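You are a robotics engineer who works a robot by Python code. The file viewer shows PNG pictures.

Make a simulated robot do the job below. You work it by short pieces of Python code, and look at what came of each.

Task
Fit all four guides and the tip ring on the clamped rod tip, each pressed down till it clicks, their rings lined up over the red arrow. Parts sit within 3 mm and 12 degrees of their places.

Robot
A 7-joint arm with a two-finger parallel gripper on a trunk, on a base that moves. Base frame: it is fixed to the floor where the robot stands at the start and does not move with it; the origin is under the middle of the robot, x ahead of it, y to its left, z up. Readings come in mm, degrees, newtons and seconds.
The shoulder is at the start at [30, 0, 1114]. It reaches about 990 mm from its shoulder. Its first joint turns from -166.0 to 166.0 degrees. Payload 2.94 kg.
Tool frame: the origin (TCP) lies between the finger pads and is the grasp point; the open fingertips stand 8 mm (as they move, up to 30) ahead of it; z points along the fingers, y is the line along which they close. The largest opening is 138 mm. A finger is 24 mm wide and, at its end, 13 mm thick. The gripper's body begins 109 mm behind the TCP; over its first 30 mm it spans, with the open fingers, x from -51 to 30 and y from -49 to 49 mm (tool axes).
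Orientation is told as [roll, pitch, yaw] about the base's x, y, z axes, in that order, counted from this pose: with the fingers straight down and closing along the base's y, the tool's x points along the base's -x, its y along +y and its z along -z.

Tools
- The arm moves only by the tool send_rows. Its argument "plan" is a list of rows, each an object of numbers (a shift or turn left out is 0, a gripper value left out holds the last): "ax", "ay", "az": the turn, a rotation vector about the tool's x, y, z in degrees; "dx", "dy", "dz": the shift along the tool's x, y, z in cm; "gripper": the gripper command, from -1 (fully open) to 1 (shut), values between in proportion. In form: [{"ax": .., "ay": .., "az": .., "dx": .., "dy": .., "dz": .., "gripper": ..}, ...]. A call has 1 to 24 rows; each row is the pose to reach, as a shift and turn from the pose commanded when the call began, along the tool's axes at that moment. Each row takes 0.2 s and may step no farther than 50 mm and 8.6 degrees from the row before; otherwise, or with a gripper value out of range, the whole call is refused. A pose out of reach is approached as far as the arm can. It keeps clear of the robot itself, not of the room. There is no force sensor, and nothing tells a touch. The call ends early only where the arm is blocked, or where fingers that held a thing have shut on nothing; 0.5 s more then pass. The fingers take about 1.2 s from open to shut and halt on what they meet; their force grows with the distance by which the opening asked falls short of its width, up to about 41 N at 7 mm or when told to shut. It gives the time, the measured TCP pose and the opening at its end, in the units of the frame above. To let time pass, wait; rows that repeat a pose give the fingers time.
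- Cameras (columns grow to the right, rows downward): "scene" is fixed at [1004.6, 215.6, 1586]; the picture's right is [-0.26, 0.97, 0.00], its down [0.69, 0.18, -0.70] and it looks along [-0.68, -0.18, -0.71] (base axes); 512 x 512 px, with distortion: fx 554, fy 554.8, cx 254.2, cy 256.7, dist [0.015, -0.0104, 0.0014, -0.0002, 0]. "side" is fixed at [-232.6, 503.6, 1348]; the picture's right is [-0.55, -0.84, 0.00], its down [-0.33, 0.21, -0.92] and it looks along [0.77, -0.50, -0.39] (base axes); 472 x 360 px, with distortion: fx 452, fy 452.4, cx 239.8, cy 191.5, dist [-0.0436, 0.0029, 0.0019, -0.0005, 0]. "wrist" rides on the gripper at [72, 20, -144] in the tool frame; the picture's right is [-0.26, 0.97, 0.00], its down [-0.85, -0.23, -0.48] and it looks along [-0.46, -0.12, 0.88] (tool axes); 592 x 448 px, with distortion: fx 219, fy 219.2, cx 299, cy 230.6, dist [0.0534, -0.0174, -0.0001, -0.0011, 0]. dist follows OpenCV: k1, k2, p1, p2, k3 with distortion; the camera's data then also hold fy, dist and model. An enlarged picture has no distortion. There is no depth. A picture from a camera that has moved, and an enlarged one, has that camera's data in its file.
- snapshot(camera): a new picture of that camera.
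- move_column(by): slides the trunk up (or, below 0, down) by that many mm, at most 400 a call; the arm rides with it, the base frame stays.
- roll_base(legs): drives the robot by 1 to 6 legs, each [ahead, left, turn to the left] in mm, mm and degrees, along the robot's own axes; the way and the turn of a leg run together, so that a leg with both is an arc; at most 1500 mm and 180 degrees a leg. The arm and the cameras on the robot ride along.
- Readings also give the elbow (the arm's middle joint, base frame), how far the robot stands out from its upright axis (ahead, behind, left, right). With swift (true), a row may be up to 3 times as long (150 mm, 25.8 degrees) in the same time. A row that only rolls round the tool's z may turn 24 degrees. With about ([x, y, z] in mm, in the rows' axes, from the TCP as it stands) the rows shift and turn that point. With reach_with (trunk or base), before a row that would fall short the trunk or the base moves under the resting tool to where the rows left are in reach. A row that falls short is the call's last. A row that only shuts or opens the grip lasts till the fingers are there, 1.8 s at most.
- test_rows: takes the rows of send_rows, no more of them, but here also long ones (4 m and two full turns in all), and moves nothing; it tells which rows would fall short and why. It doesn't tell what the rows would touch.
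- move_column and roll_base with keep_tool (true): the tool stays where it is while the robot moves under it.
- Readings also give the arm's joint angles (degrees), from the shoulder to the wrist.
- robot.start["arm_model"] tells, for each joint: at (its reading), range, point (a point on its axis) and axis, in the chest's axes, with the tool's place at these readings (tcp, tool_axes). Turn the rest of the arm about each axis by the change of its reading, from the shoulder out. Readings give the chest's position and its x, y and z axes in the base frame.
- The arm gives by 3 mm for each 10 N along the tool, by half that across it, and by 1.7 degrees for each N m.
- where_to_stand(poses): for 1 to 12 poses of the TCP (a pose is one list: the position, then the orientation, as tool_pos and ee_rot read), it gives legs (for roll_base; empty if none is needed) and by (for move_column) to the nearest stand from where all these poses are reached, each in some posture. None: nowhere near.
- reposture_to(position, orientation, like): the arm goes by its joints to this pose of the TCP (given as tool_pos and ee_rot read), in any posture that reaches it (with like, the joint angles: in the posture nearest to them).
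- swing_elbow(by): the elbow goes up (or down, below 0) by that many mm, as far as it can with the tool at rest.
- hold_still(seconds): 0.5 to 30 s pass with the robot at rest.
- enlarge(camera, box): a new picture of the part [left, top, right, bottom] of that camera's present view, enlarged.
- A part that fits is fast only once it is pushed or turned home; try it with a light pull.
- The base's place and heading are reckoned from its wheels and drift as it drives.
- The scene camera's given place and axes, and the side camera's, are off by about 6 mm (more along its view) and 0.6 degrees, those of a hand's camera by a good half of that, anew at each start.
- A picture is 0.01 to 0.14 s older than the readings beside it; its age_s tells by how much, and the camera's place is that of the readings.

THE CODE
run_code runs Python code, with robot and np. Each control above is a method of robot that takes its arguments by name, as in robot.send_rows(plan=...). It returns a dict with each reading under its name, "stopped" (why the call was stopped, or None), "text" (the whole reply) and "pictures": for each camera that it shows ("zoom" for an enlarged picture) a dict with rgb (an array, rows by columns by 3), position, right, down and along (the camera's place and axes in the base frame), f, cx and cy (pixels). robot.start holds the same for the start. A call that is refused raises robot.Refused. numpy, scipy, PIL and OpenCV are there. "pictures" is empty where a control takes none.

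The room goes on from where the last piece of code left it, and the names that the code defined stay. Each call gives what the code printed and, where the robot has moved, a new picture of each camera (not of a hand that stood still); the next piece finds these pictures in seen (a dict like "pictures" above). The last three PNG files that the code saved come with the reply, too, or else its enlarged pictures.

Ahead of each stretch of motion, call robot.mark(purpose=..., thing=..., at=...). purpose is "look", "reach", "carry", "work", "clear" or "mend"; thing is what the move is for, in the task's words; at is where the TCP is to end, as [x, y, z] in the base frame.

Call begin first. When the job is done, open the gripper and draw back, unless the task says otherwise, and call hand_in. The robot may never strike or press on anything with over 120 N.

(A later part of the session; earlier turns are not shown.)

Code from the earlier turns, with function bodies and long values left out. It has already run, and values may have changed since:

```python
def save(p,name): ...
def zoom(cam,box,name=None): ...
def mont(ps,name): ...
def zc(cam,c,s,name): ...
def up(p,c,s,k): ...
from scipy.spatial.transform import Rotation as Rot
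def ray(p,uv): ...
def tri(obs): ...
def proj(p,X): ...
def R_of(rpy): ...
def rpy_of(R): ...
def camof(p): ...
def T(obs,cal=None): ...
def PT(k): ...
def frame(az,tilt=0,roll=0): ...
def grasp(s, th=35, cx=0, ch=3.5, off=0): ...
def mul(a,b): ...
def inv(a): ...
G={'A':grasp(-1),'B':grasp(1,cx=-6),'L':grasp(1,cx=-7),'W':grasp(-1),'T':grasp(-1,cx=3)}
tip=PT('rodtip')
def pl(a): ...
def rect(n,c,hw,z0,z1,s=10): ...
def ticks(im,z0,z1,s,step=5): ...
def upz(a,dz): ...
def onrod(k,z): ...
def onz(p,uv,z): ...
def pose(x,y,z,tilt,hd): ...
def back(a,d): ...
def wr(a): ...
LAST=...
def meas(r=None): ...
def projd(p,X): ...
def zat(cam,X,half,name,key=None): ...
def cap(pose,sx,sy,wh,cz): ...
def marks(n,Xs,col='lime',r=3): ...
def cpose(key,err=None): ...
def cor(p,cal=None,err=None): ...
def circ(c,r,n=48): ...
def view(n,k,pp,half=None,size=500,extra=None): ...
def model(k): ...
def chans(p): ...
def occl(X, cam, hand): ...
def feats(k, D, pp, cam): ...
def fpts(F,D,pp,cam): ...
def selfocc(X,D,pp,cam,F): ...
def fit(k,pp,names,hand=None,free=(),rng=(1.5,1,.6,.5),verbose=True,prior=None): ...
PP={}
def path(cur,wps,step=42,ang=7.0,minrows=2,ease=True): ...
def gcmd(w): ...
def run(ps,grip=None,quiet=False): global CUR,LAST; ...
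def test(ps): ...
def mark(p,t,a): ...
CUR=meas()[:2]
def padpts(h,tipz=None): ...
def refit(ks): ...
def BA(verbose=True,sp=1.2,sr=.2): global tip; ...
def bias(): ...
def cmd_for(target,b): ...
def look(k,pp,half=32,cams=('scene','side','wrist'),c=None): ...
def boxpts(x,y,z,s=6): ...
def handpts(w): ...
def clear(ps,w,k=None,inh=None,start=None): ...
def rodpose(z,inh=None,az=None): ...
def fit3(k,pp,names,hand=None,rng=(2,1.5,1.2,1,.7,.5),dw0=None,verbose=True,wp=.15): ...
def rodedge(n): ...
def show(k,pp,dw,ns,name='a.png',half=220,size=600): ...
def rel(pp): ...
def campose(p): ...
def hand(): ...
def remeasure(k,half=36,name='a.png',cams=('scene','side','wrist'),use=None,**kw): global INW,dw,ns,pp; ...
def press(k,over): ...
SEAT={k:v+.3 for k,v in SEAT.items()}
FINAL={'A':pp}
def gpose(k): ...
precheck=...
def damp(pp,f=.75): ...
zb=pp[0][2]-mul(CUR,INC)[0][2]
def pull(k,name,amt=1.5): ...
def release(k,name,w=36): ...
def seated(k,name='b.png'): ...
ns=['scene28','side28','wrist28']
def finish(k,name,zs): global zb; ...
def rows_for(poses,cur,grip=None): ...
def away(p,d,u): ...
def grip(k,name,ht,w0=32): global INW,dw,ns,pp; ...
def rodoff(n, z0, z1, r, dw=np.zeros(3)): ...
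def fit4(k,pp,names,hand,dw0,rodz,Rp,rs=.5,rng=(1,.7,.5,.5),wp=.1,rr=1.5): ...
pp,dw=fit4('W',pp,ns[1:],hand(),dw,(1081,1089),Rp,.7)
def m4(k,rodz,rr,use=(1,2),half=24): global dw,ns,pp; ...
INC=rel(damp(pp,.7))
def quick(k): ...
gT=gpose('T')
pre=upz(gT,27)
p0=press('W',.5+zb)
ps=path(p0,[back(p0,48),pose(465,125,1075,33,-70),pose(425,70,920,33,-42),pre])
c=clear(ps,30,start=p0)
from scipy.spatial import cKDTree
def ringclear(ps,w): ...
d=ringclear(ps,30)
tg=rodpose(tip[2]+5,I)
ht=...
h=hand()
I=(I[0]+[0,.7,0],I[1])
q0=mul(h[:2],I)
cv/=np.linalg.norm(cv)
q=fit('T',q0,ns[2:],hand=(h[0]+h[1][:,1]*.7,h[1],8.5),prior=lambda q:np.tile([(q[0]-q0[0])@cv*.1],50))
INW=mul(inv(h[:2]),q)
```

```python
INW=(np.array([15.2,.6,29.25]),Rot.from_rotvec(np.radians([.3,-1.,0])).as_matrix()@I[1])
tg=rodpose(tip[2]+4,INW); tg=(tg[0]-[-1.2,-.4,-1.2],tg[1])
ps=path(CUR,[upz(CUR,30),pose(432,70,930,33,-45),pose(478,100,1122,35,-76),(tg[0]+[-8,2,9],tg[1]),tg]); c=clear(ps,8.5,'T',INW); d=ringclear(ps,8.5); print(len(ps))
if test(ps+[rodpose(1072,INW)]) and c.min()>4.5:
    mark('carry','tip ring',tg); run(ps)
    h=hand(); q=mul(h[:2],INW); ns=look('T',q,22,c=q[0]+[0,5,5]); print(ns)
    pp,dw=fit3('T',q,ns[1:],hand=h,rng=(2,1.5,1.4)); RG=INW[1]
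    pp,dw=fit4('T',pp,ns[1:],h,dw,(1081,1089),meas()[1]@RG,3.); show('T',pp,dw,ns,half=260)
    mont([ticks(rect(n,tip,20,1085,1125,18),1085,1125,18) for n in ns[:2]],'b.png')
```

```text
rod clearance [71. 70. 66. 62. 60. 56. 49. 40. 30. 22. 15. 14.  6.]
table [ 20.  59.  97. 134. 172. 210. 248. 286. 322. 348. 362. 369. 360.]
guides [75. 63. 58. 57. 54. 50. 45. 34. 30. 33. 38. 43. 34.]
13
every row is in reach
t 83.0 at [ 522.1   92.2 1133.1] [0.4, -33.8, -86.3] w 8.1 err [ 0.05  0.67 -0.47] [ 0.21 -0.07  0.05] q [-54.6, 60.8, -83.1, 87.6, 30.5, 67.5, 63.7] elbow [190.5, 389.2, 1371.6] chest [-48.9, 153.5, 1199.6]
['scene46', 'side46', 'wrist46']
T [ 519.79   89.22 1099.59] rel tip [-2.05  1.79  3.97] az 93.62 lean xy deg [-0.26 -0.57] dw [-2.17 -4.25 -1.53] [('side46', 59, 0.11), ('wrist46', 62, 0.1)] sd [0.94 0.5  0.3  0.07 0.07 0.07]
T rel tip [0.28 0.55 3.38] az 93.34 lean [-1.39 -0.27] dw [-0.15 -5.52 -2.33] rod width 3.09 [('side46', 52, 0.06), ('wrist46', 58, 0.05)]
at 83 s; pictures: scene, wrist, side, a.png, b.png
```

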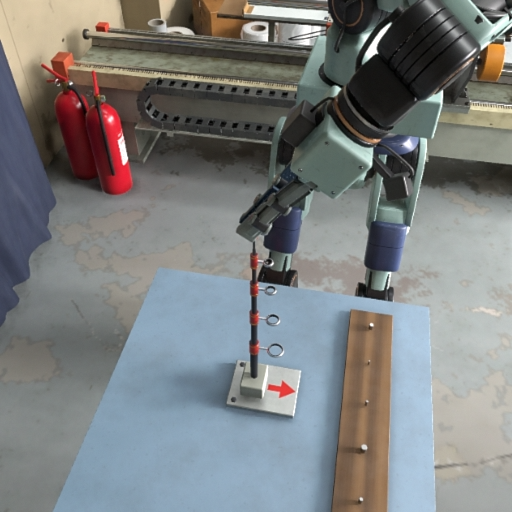

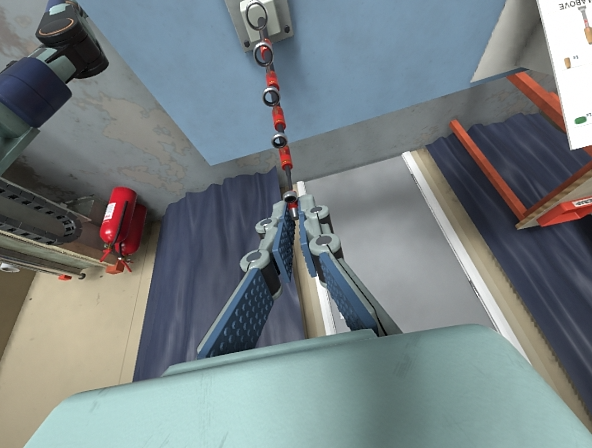

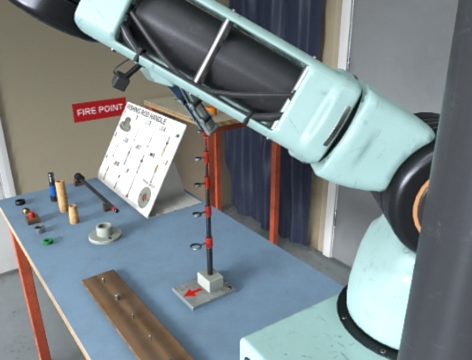

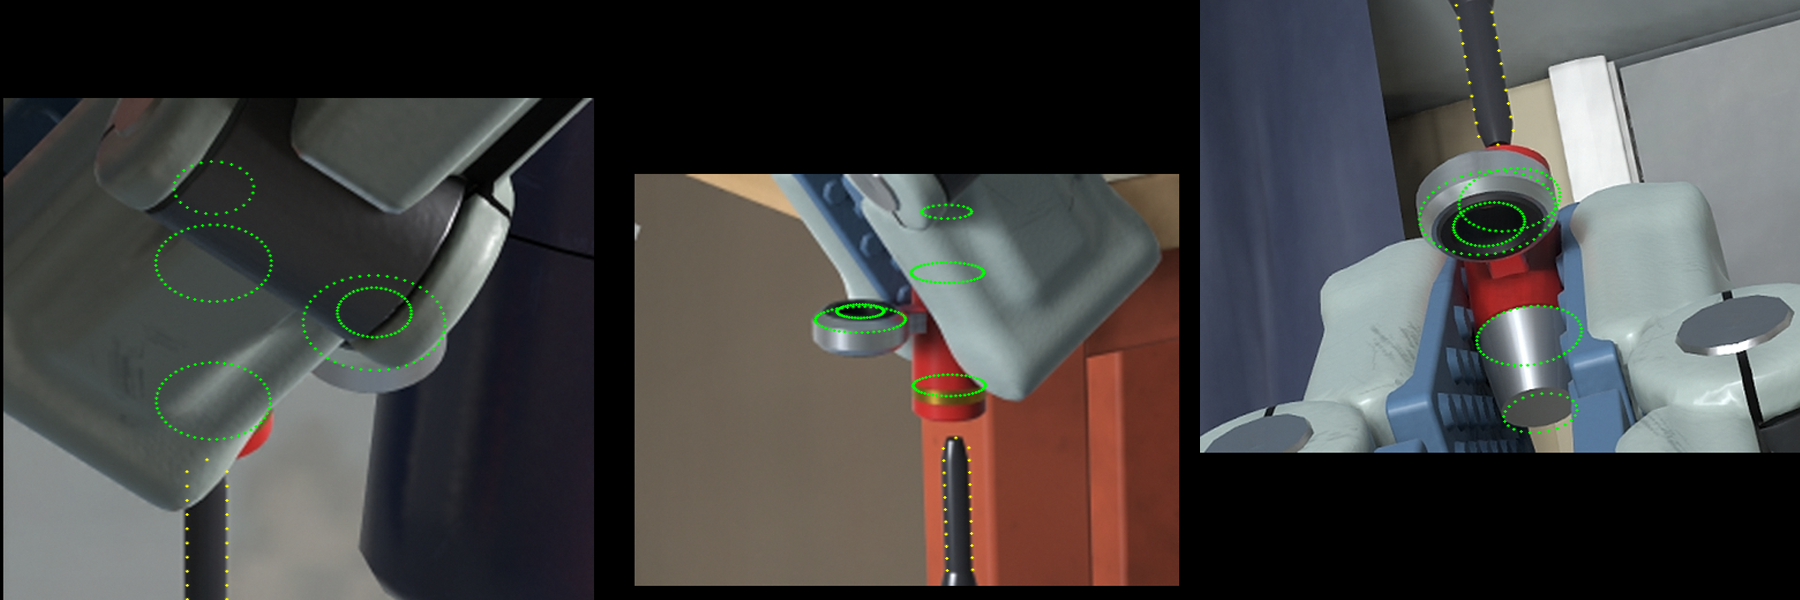

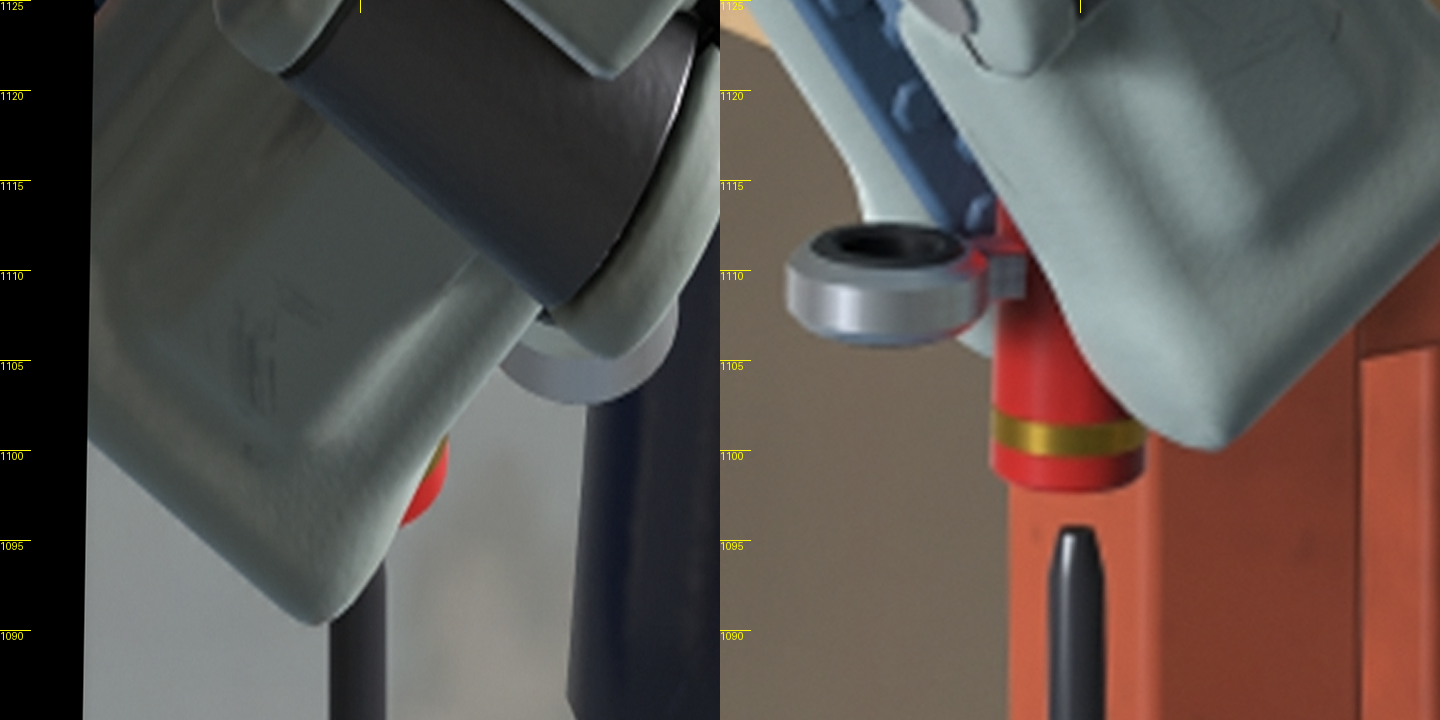

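```python
def leanF(az,lx,ly): return Rot.from_rotvec(np.radians([-ly,lx,0])).as_matrix()@frame(az)
pp=(tip+[.1,.6,3.4],leanF(93.6,-.45,-1.1)); INC=rel(pp); RG=meas()[1].T@pp[1]; INW=(INW[0],RG)
mark('carry','tip ring',rodpose(SEAT['T'],INC)); a=rodpose(tip[2]+1.5,INC); run([a])
def mT(z0=1085,z1=1125,rodz=(1081,1089),rr=1.5):
    global pp,dw,ns
    h=hand(); q=mul(h[:2],INW); qc=mul(CUR,INC); q2=(np.r_[tip[:2],max(qc[0][2],SEAT['T'])],q[1]); ns=look('T',q2,22,c=q2[0]+[0,5,5])
    pp,dw=fit4('T',q2,ns[1:],h,q2[0]-q[0],rodz,meas()[1]@RG,.5,rng=(1.5,1.2,1,.7,.5),rr=rr); show('T',pp,dw,ns,half=260)
    print('cmd z',qc[0][2],'part z',pp[0][2],'reading err',meas()[0]-CUR[0],LAST['width'])
    mont([ticks(rect(n,tip,20,z0,z1,18),z0,z1,18) for n in ns[:2]],'b.png')
mT()
```

```text
t 83.7 at [ 522.3   92.  1130.5] [-0.6, -35.0, -85.6] w 8.1 err [ 0.09  0.41 -1.09] [0.05 0.22 0.09] q [-54.7, 61.8, -83.0, 87.1, 30.0, 67.8, 64.0] elbow [192.8, 392.4, 1362.8] chest [-49.0, 153.4, 1199.6]
T rel tip [-0.1   0.46  0.89] az 93.7 lean [0.09 0.34] dw [ 0.27 -5.92 -4.59] rod width 3.18 [('side47', 52, 0.08), ('wrist47', 61, 0.05)]
cmd z 1097.1224334238798 part z 1096.509390285079 reading err [ 0.09  0.41 -1.09] 8.1
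at 84 s; pictures: scene, wrist, side, a.png, b.png
```

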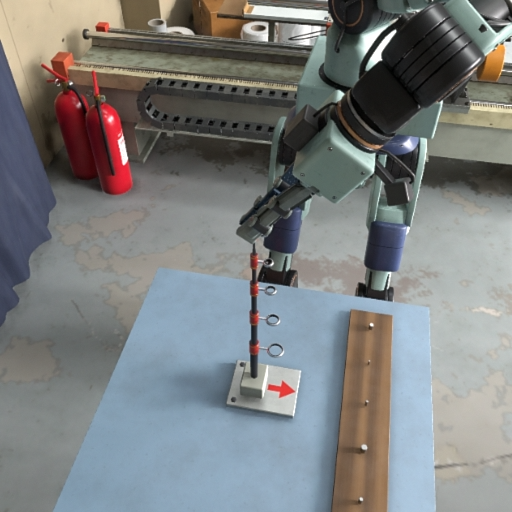

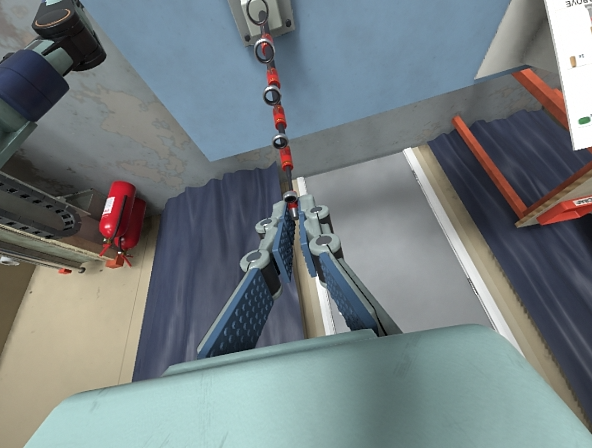

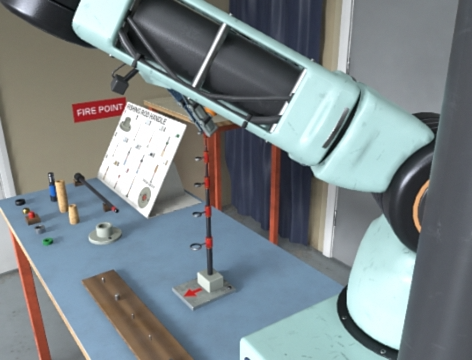

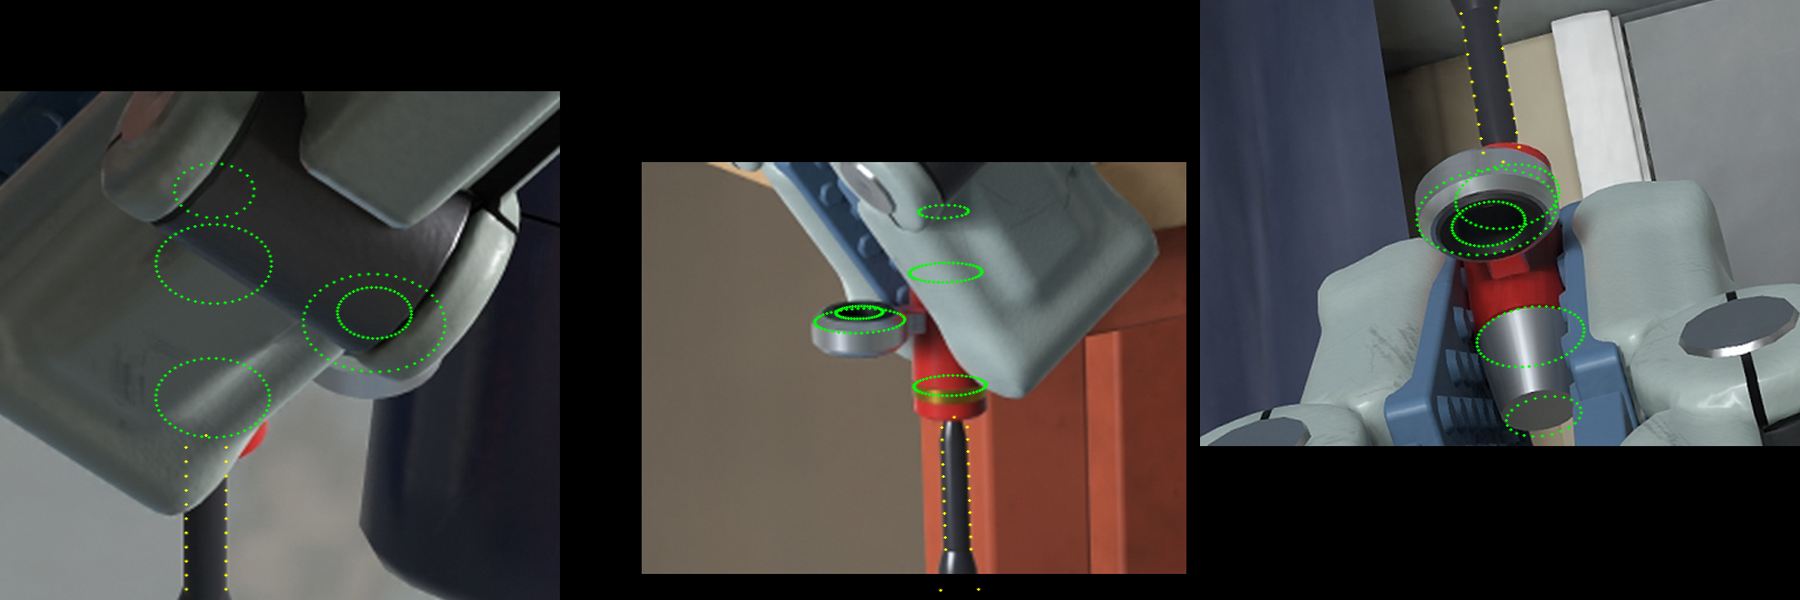

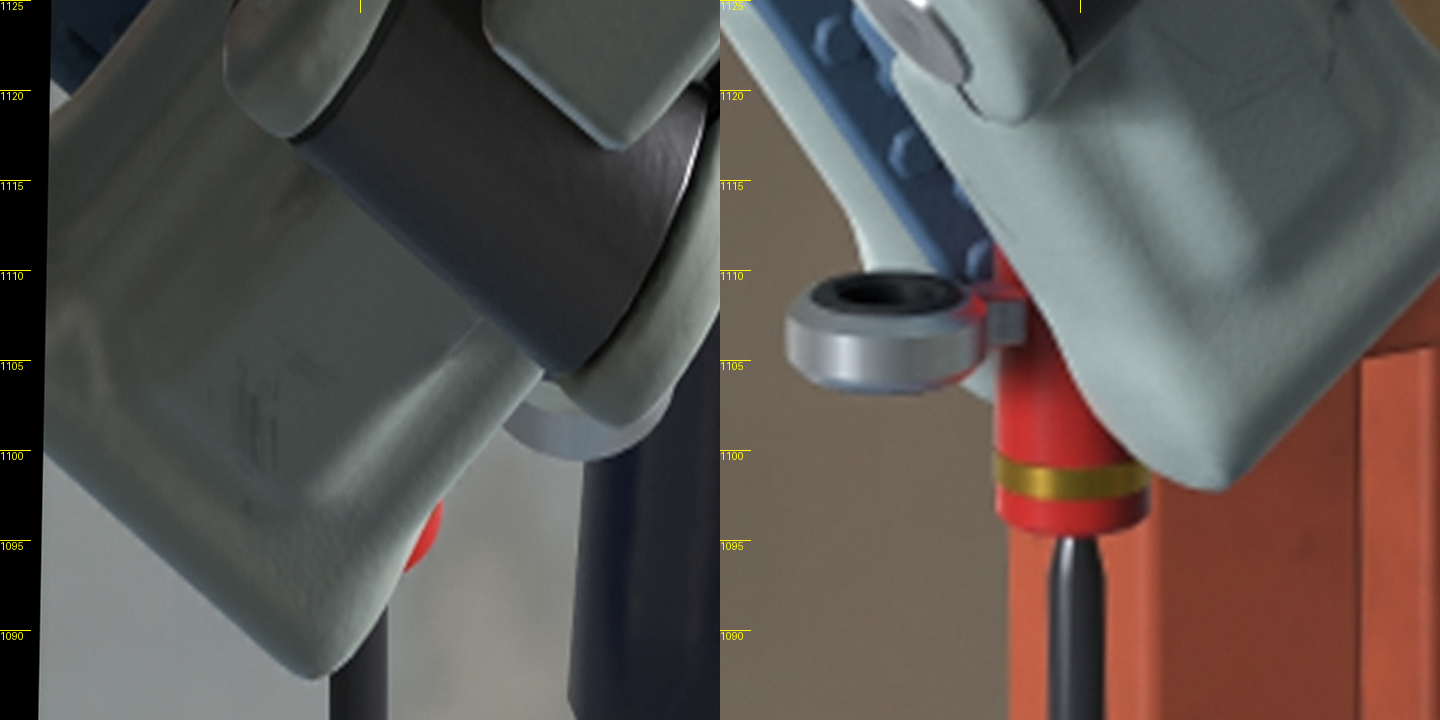

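```python
pp=(tip+[-.13,.42,.9],leanF(93.7,.0,.15)); INC=rel(pp)
run([rodpose(tip[2]+.3,INC),rodpose(tip[2]-1.2,INC),rodpose(tip[2]-3,INC)]); mT()
if pp[0][2]<tip[2]-1.8:
    run([rodpose(1088,INC),rodpose(1084.5,INC),rodpose(1083.2,INC)]); mT(1072,1112,(1072,1076),2.25)
```

```text
t 84.5 at [ 522.4   92.5 1126.9] [-0.6, -34.9, -85.7] w 8.1 err [ 0.06  1.42 -0.8 ] [ 0.    0.23 -0.01] q [-54.6, 61.9, -82.7, 87.4, 30.2, 67.4, 64.1] elbow [191.7, 393.1, 1365.6] chest [-48.9, 153.5, 1199.6]
T rel tip [ 0.02 -0.52 -2.68] az 93.63 lean [0.11 0.33] dw [ 1.08 -6.59 -3.85] rod width 3.21 [('side48', 51, 0.08), ('wrist48', 60, 0.04)]
cmd z 1092.6224334238798 part z 1092.9458080642805 reading err [ 0.06  1.42 -0.8 ] 8.1
t 85.4 at [ 521.7   92.5 1116.9] [-0.5, -35.0, -85.8] w 8.1 err [-0.64  1.42 -1.38] [-0.09  0.14 -0.06] q [-54.6, 62.5, -82.1, 88.0, 30.6, 66.5, 64.4] elbow [194.3, 394.2, 1359.5] chest [-49.0, 153.4, 1199.6]
T rel tip [  0.12  -0.18 -11.62] az 93.53 lean [-0.01  0.24] dw [-0.72 -5.22 -4.83] rod width 4.56 [('side49', 53, 0.09), ('wrist49', 61, 0.04)]
cmd z 1083.2 part z 1083.9977721340979 reading err [-0.64  1.42 -1.38] 8.1
at 85 s; pictures: scene, wrist, side, a.png, b.png
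```

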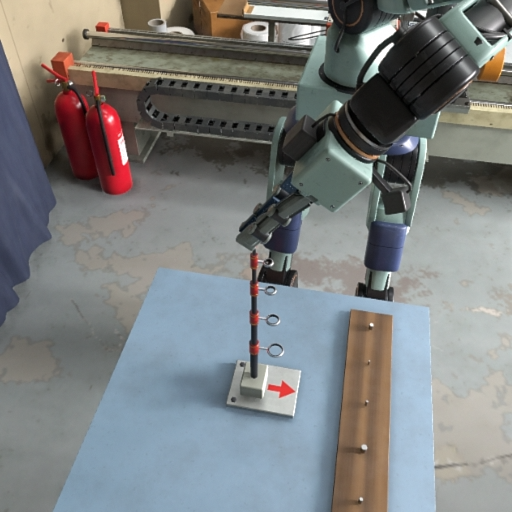

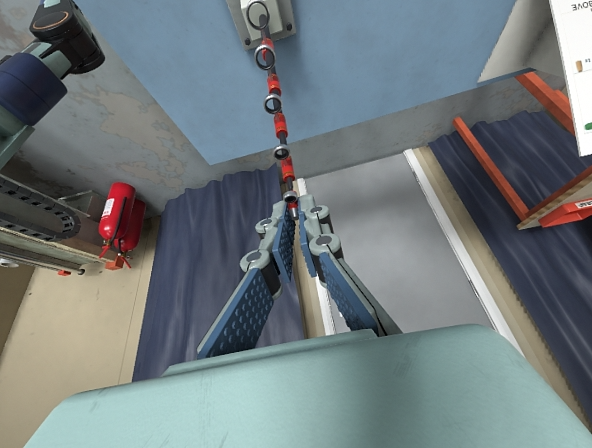

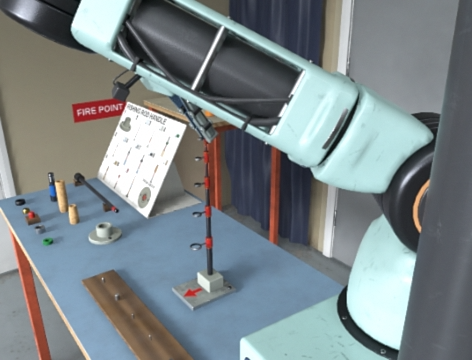

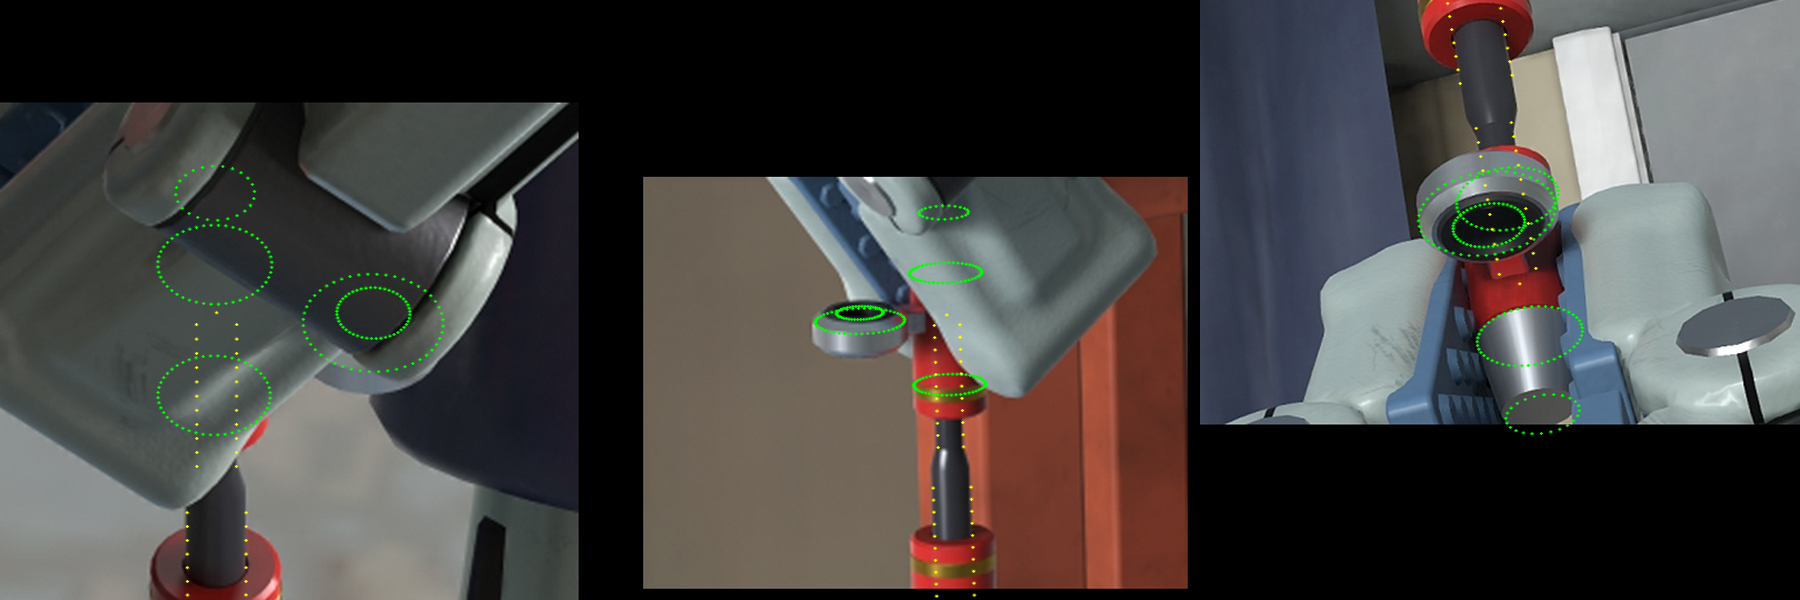

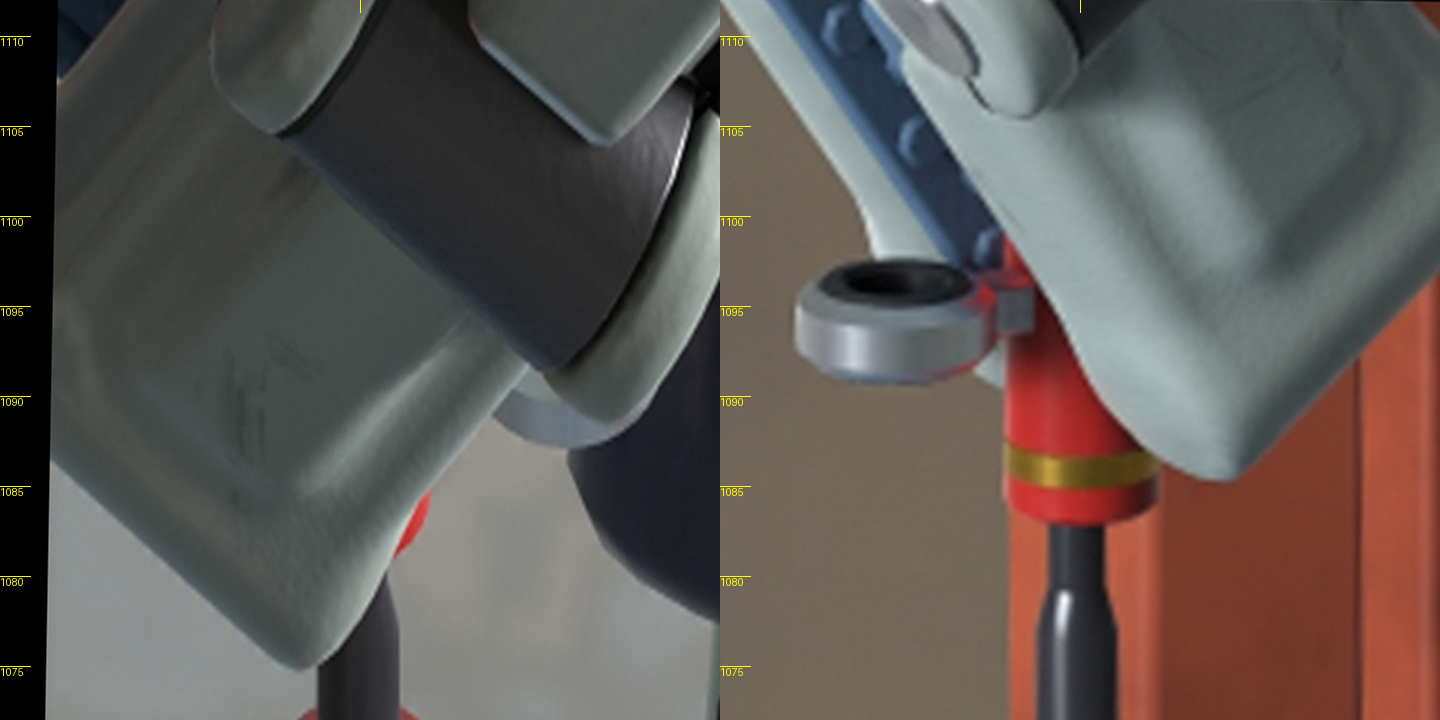

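```python
SEAT['T']=1079.65; zb=.5
INC=rel((mul(CUR,INC)[0]+[0,-.25,0],mul(CUR,INC)[1]))
def quick(k): mT(1068,1108,(1072,1075),2.25)
mark('work','tip ring',press('T',5.5)); run([press('T',o+zb) for o in (0,3,5.5,5.5)],quiet=True); quick('T')
if abs(pp[0][2]-SEAT['T'])<.5: pull('T','tip ring',1.6)
```

```text
T rel tip [  0.33   0.02 -16.01] az 93.92 lean [-0.29  0.41] dw [-0.39 -5.39 -3.84] rod width 4.57 [('side50', 52, 0.08), ('wrist50', 58, 0.05)]
cmd z 1073.65 part z 1079.6151253961707 reading err [0.26 3.07 4.87] 8.1
T rel tip [  0.29   0.06 -16.05] az 93.67 lean [-0.13  0.19] dw [-0.05 -5.66 -3.35] rod width 4.57 [('side51', 52, 0.08), ('wrist51', 59, 0.05)]
cmd z 1080.7151253961706 part z 1079.5770409633496 reading err [ 0.47  1.2  -2.2 ] 8.1
rose -0.03808443282105145
at 87 s; pictures: scene, wrist, side, b.png, a.png
```

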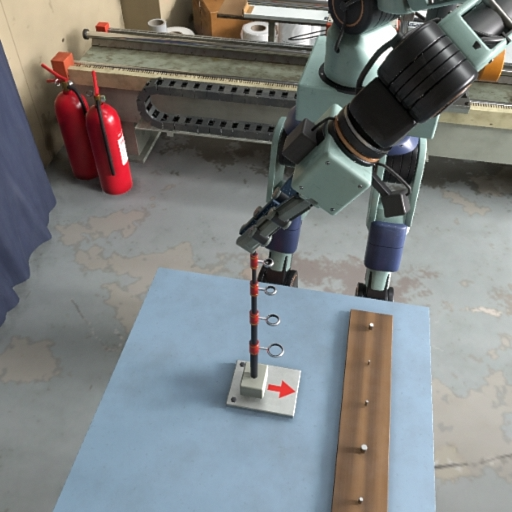

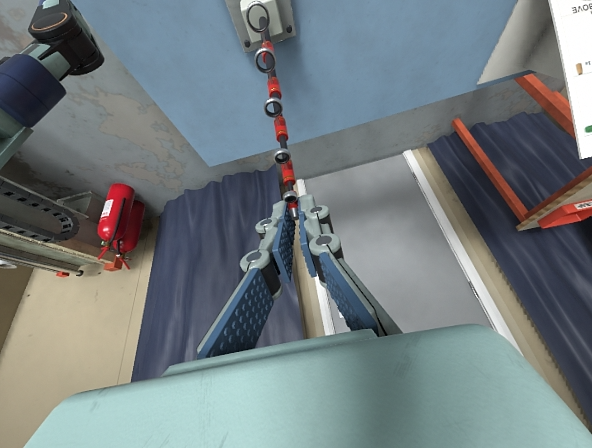

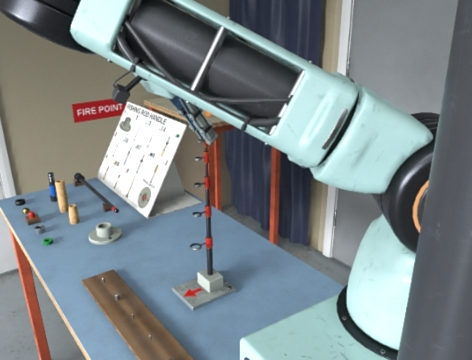

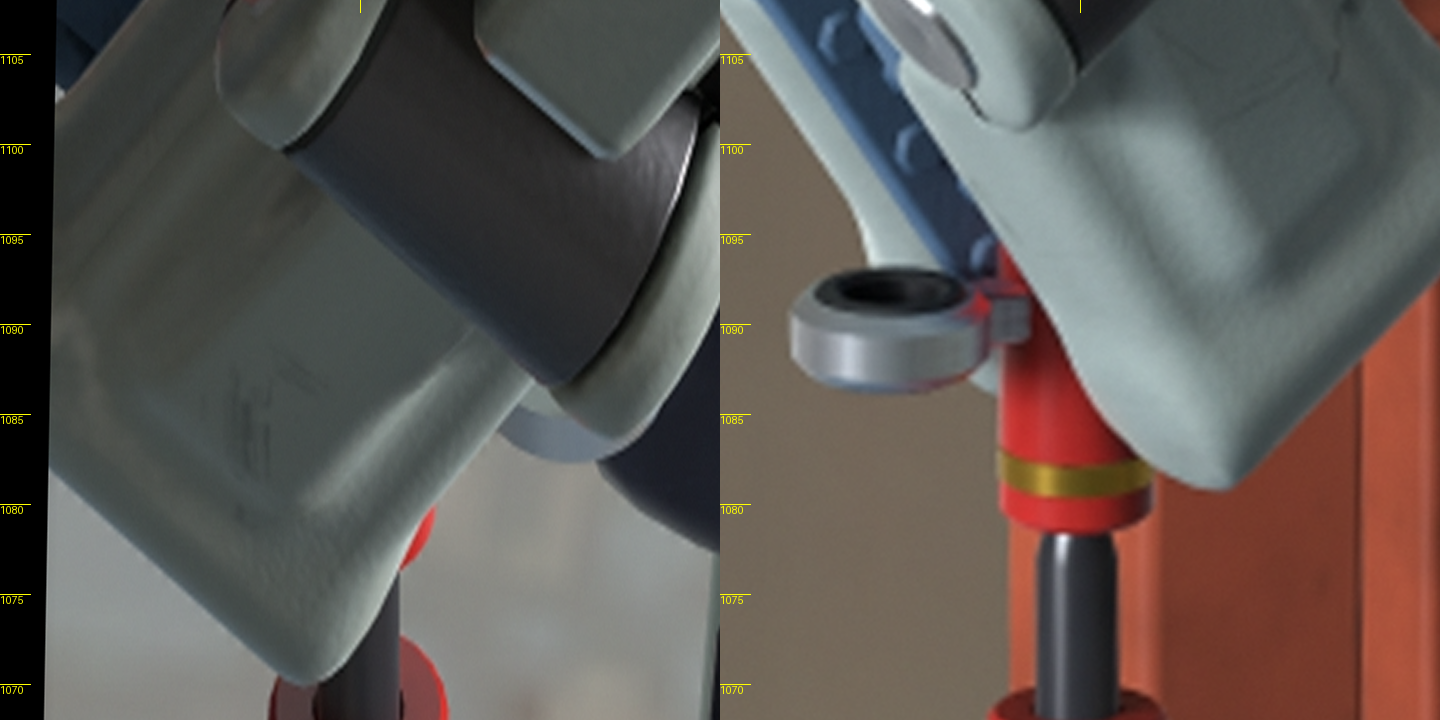

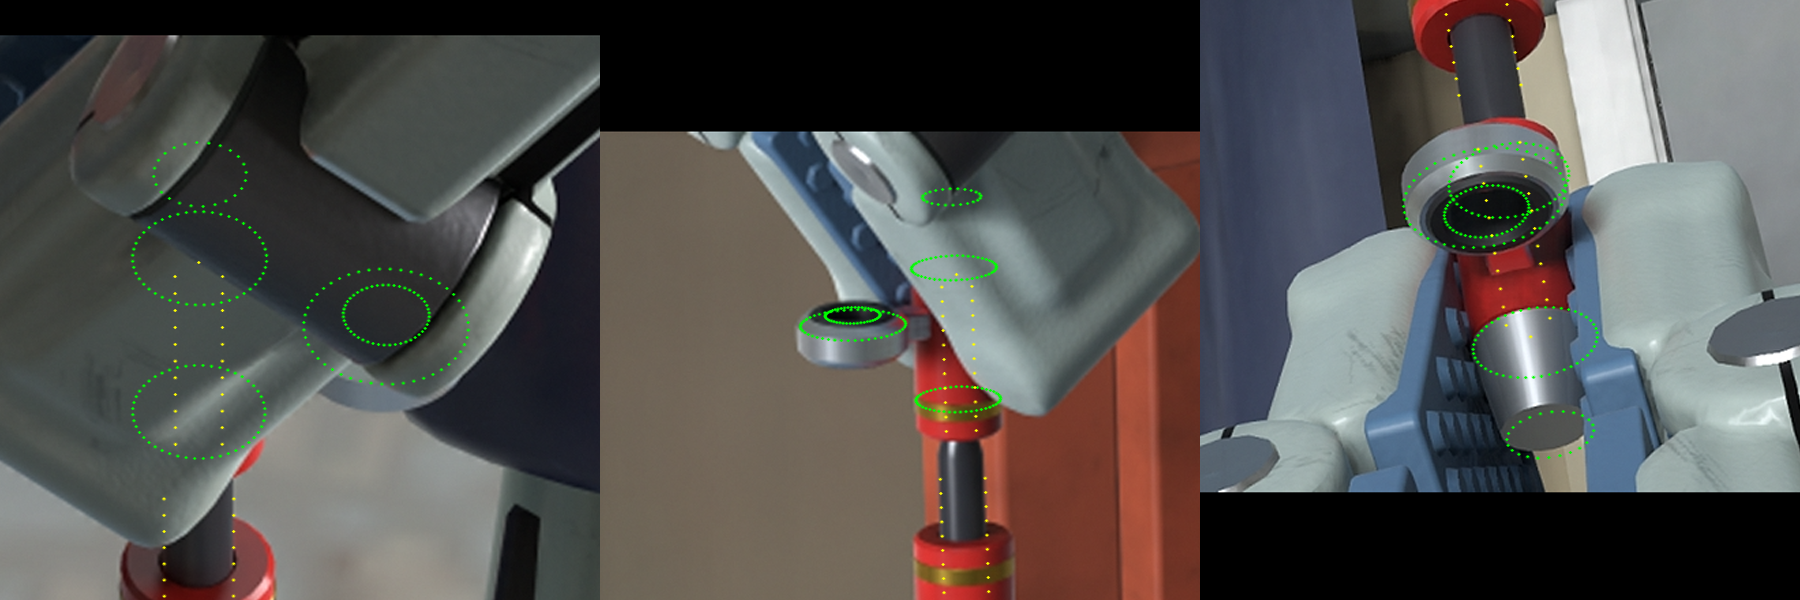

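```python
FINAL['T']=pp
p0=press('T',.5+zb); e=back(p0,140); e=(e[0]+[-40,0,0],e[1]); ps=path(p0,[back(p0,50),e]); c=clear(ps,34,start=p0); d=ringclear(ps,34)
if test(ps):
    mark('clear','tip ring',e); run([p0,p0]+ps,[None,gcmd(34)]+list(np.linspace(gcmd(45),-1,len(ps))))
    ims=[]
    for k in 'ABLWT':
        n2=look(k,FINAL[k],32,('scene','side')); q,d=fit3(k,FINAL[k],n2,rng=(1,.7,.5)); print('   vs pressed height',round(q[0][2]-SEAT[k],2))
    mont([zc('scene',(262,325),98,'fs'),zc('side',(208,218),95,'fd')],'a.png')
    mont([zc('scene',(260,268),38,'fs2'),zc('side',(206,160),36,'fd2')],'b.png')
```

```text
rod clearance [ 16.  23.  52.  82. 108. 124.]
table [356. 384. 411. 435. 450. 457.]
guides [ 13.  35.  65.  94. 113. 122.]
every row is in reach
t 89.5 at [ 476.5  171.5 1227.9] [-0.3, -34.9, -85.8] w 137.7 err [-0.84  0.44 -0.59] [ 0.02 -0.02  0.06] q [-66.8, 55.7, -91.6, 83.8, 23.7, 81.4, 68.2] elbow [130.1, 412.2, 1402.4] chest [-48.5, 152.4, 1199.2]
A [521.67  87.33 850.17] rel tip [  -0.17   -0.1  -245.45] az 93.42 lean xy deg [-0.03  0.05] dw [0. 0. 0.] [('scene52', 121, 0.05), ('side52', 115, 0.13)] sd [0.06 0.03 0.03 0.07 0.12 0.08]
   vs pressed height 0.07
B [521.75  87.29 924.94] rel tip [  -0.09   -0.14 -170.68] az 94.02 lean xy deg [0.04 0.01] dw [0. 0. 0.] [('scene53', 121, 0.04), ('side53', 119, 0.12)] sd [0.05 0.03 0.03 0.09 0.12 0.09]
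   vs pressed height 0.08
L [521.97  87.41 989.81] rel tip [   0.13   -0.03 -105.81] az 94.81 lean xy deg [-0.25  0.11] dw [0. 0. 0.] [('scene54', 123, 0.04), ('side54', 93, 0.12)] sd [0.06 0.03 0.03 0.1  0.14 0.11]
   vs pressed height 0.11
W [ 521.97   87.39 1044.73] rel tip [  0.13  -0.04 -50.89] az 93.78 lean xy deg [-0.28  0.25] dw [0. 0. 0.] [('scene55', 98, 0.04), ('side55', 82, 0.12)] sd [0.07 0.03 0.03 0.12 0.17 0.15]
   vs pressed height 0.04
T [ 521.92   87.25 1079.63] rel tip [  0.08  -0.18 -15.99] az 92.13 lean xy deg [-0.44  0.24] dw [0. 0. 0.] [('scene56', 94, 0.04), ('side56', 64, 0.14)] sd [0.08 0.04 0.04 0.22 0.23 0.29]
   vs pressed height 0.02
at 89 s; pictures: scene, wrist, side, a.png, b.png
```

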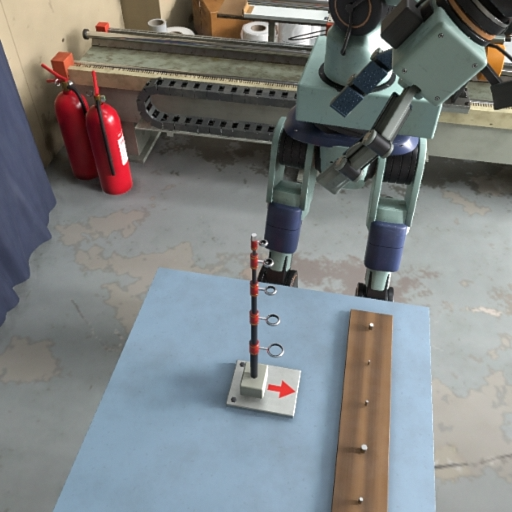

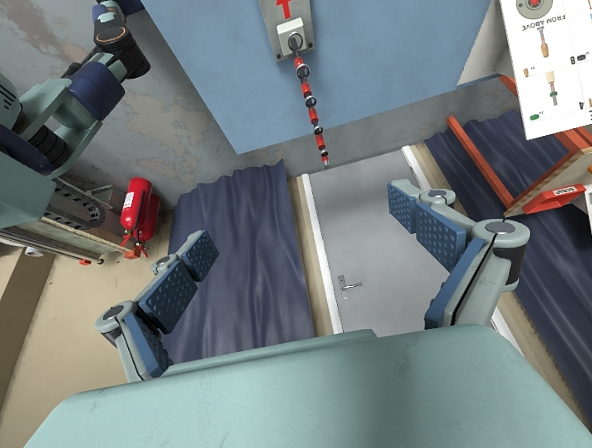

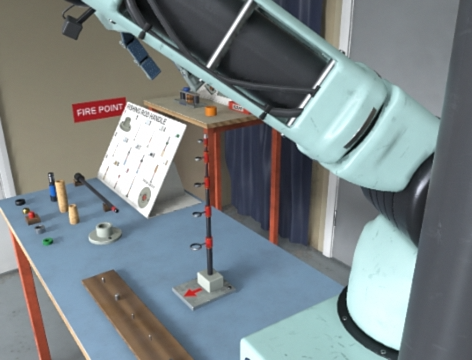

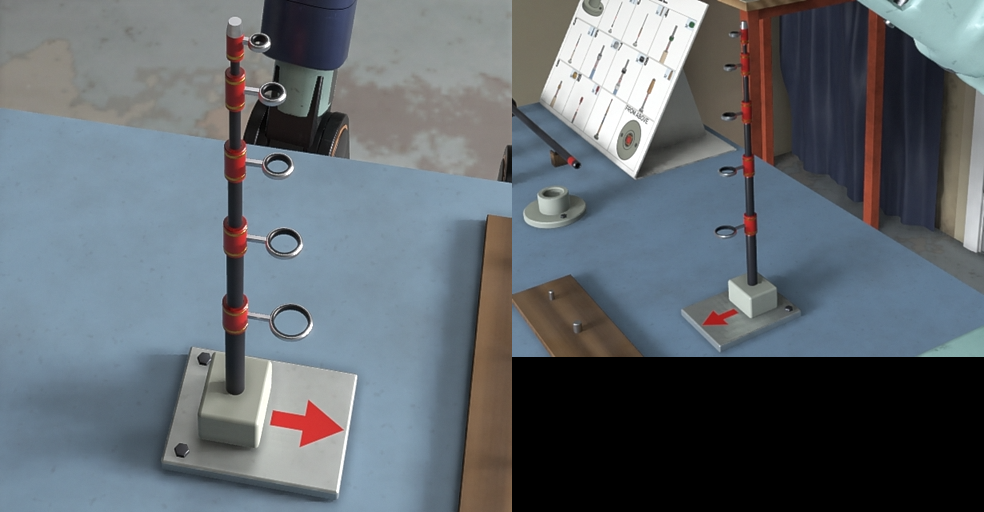

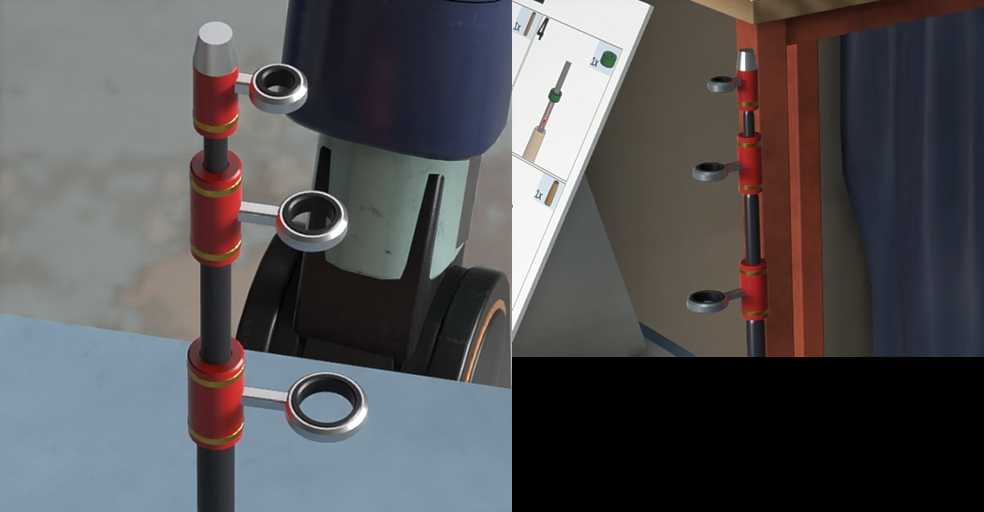

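Request:
hand_in()

```text
Handed in.
```

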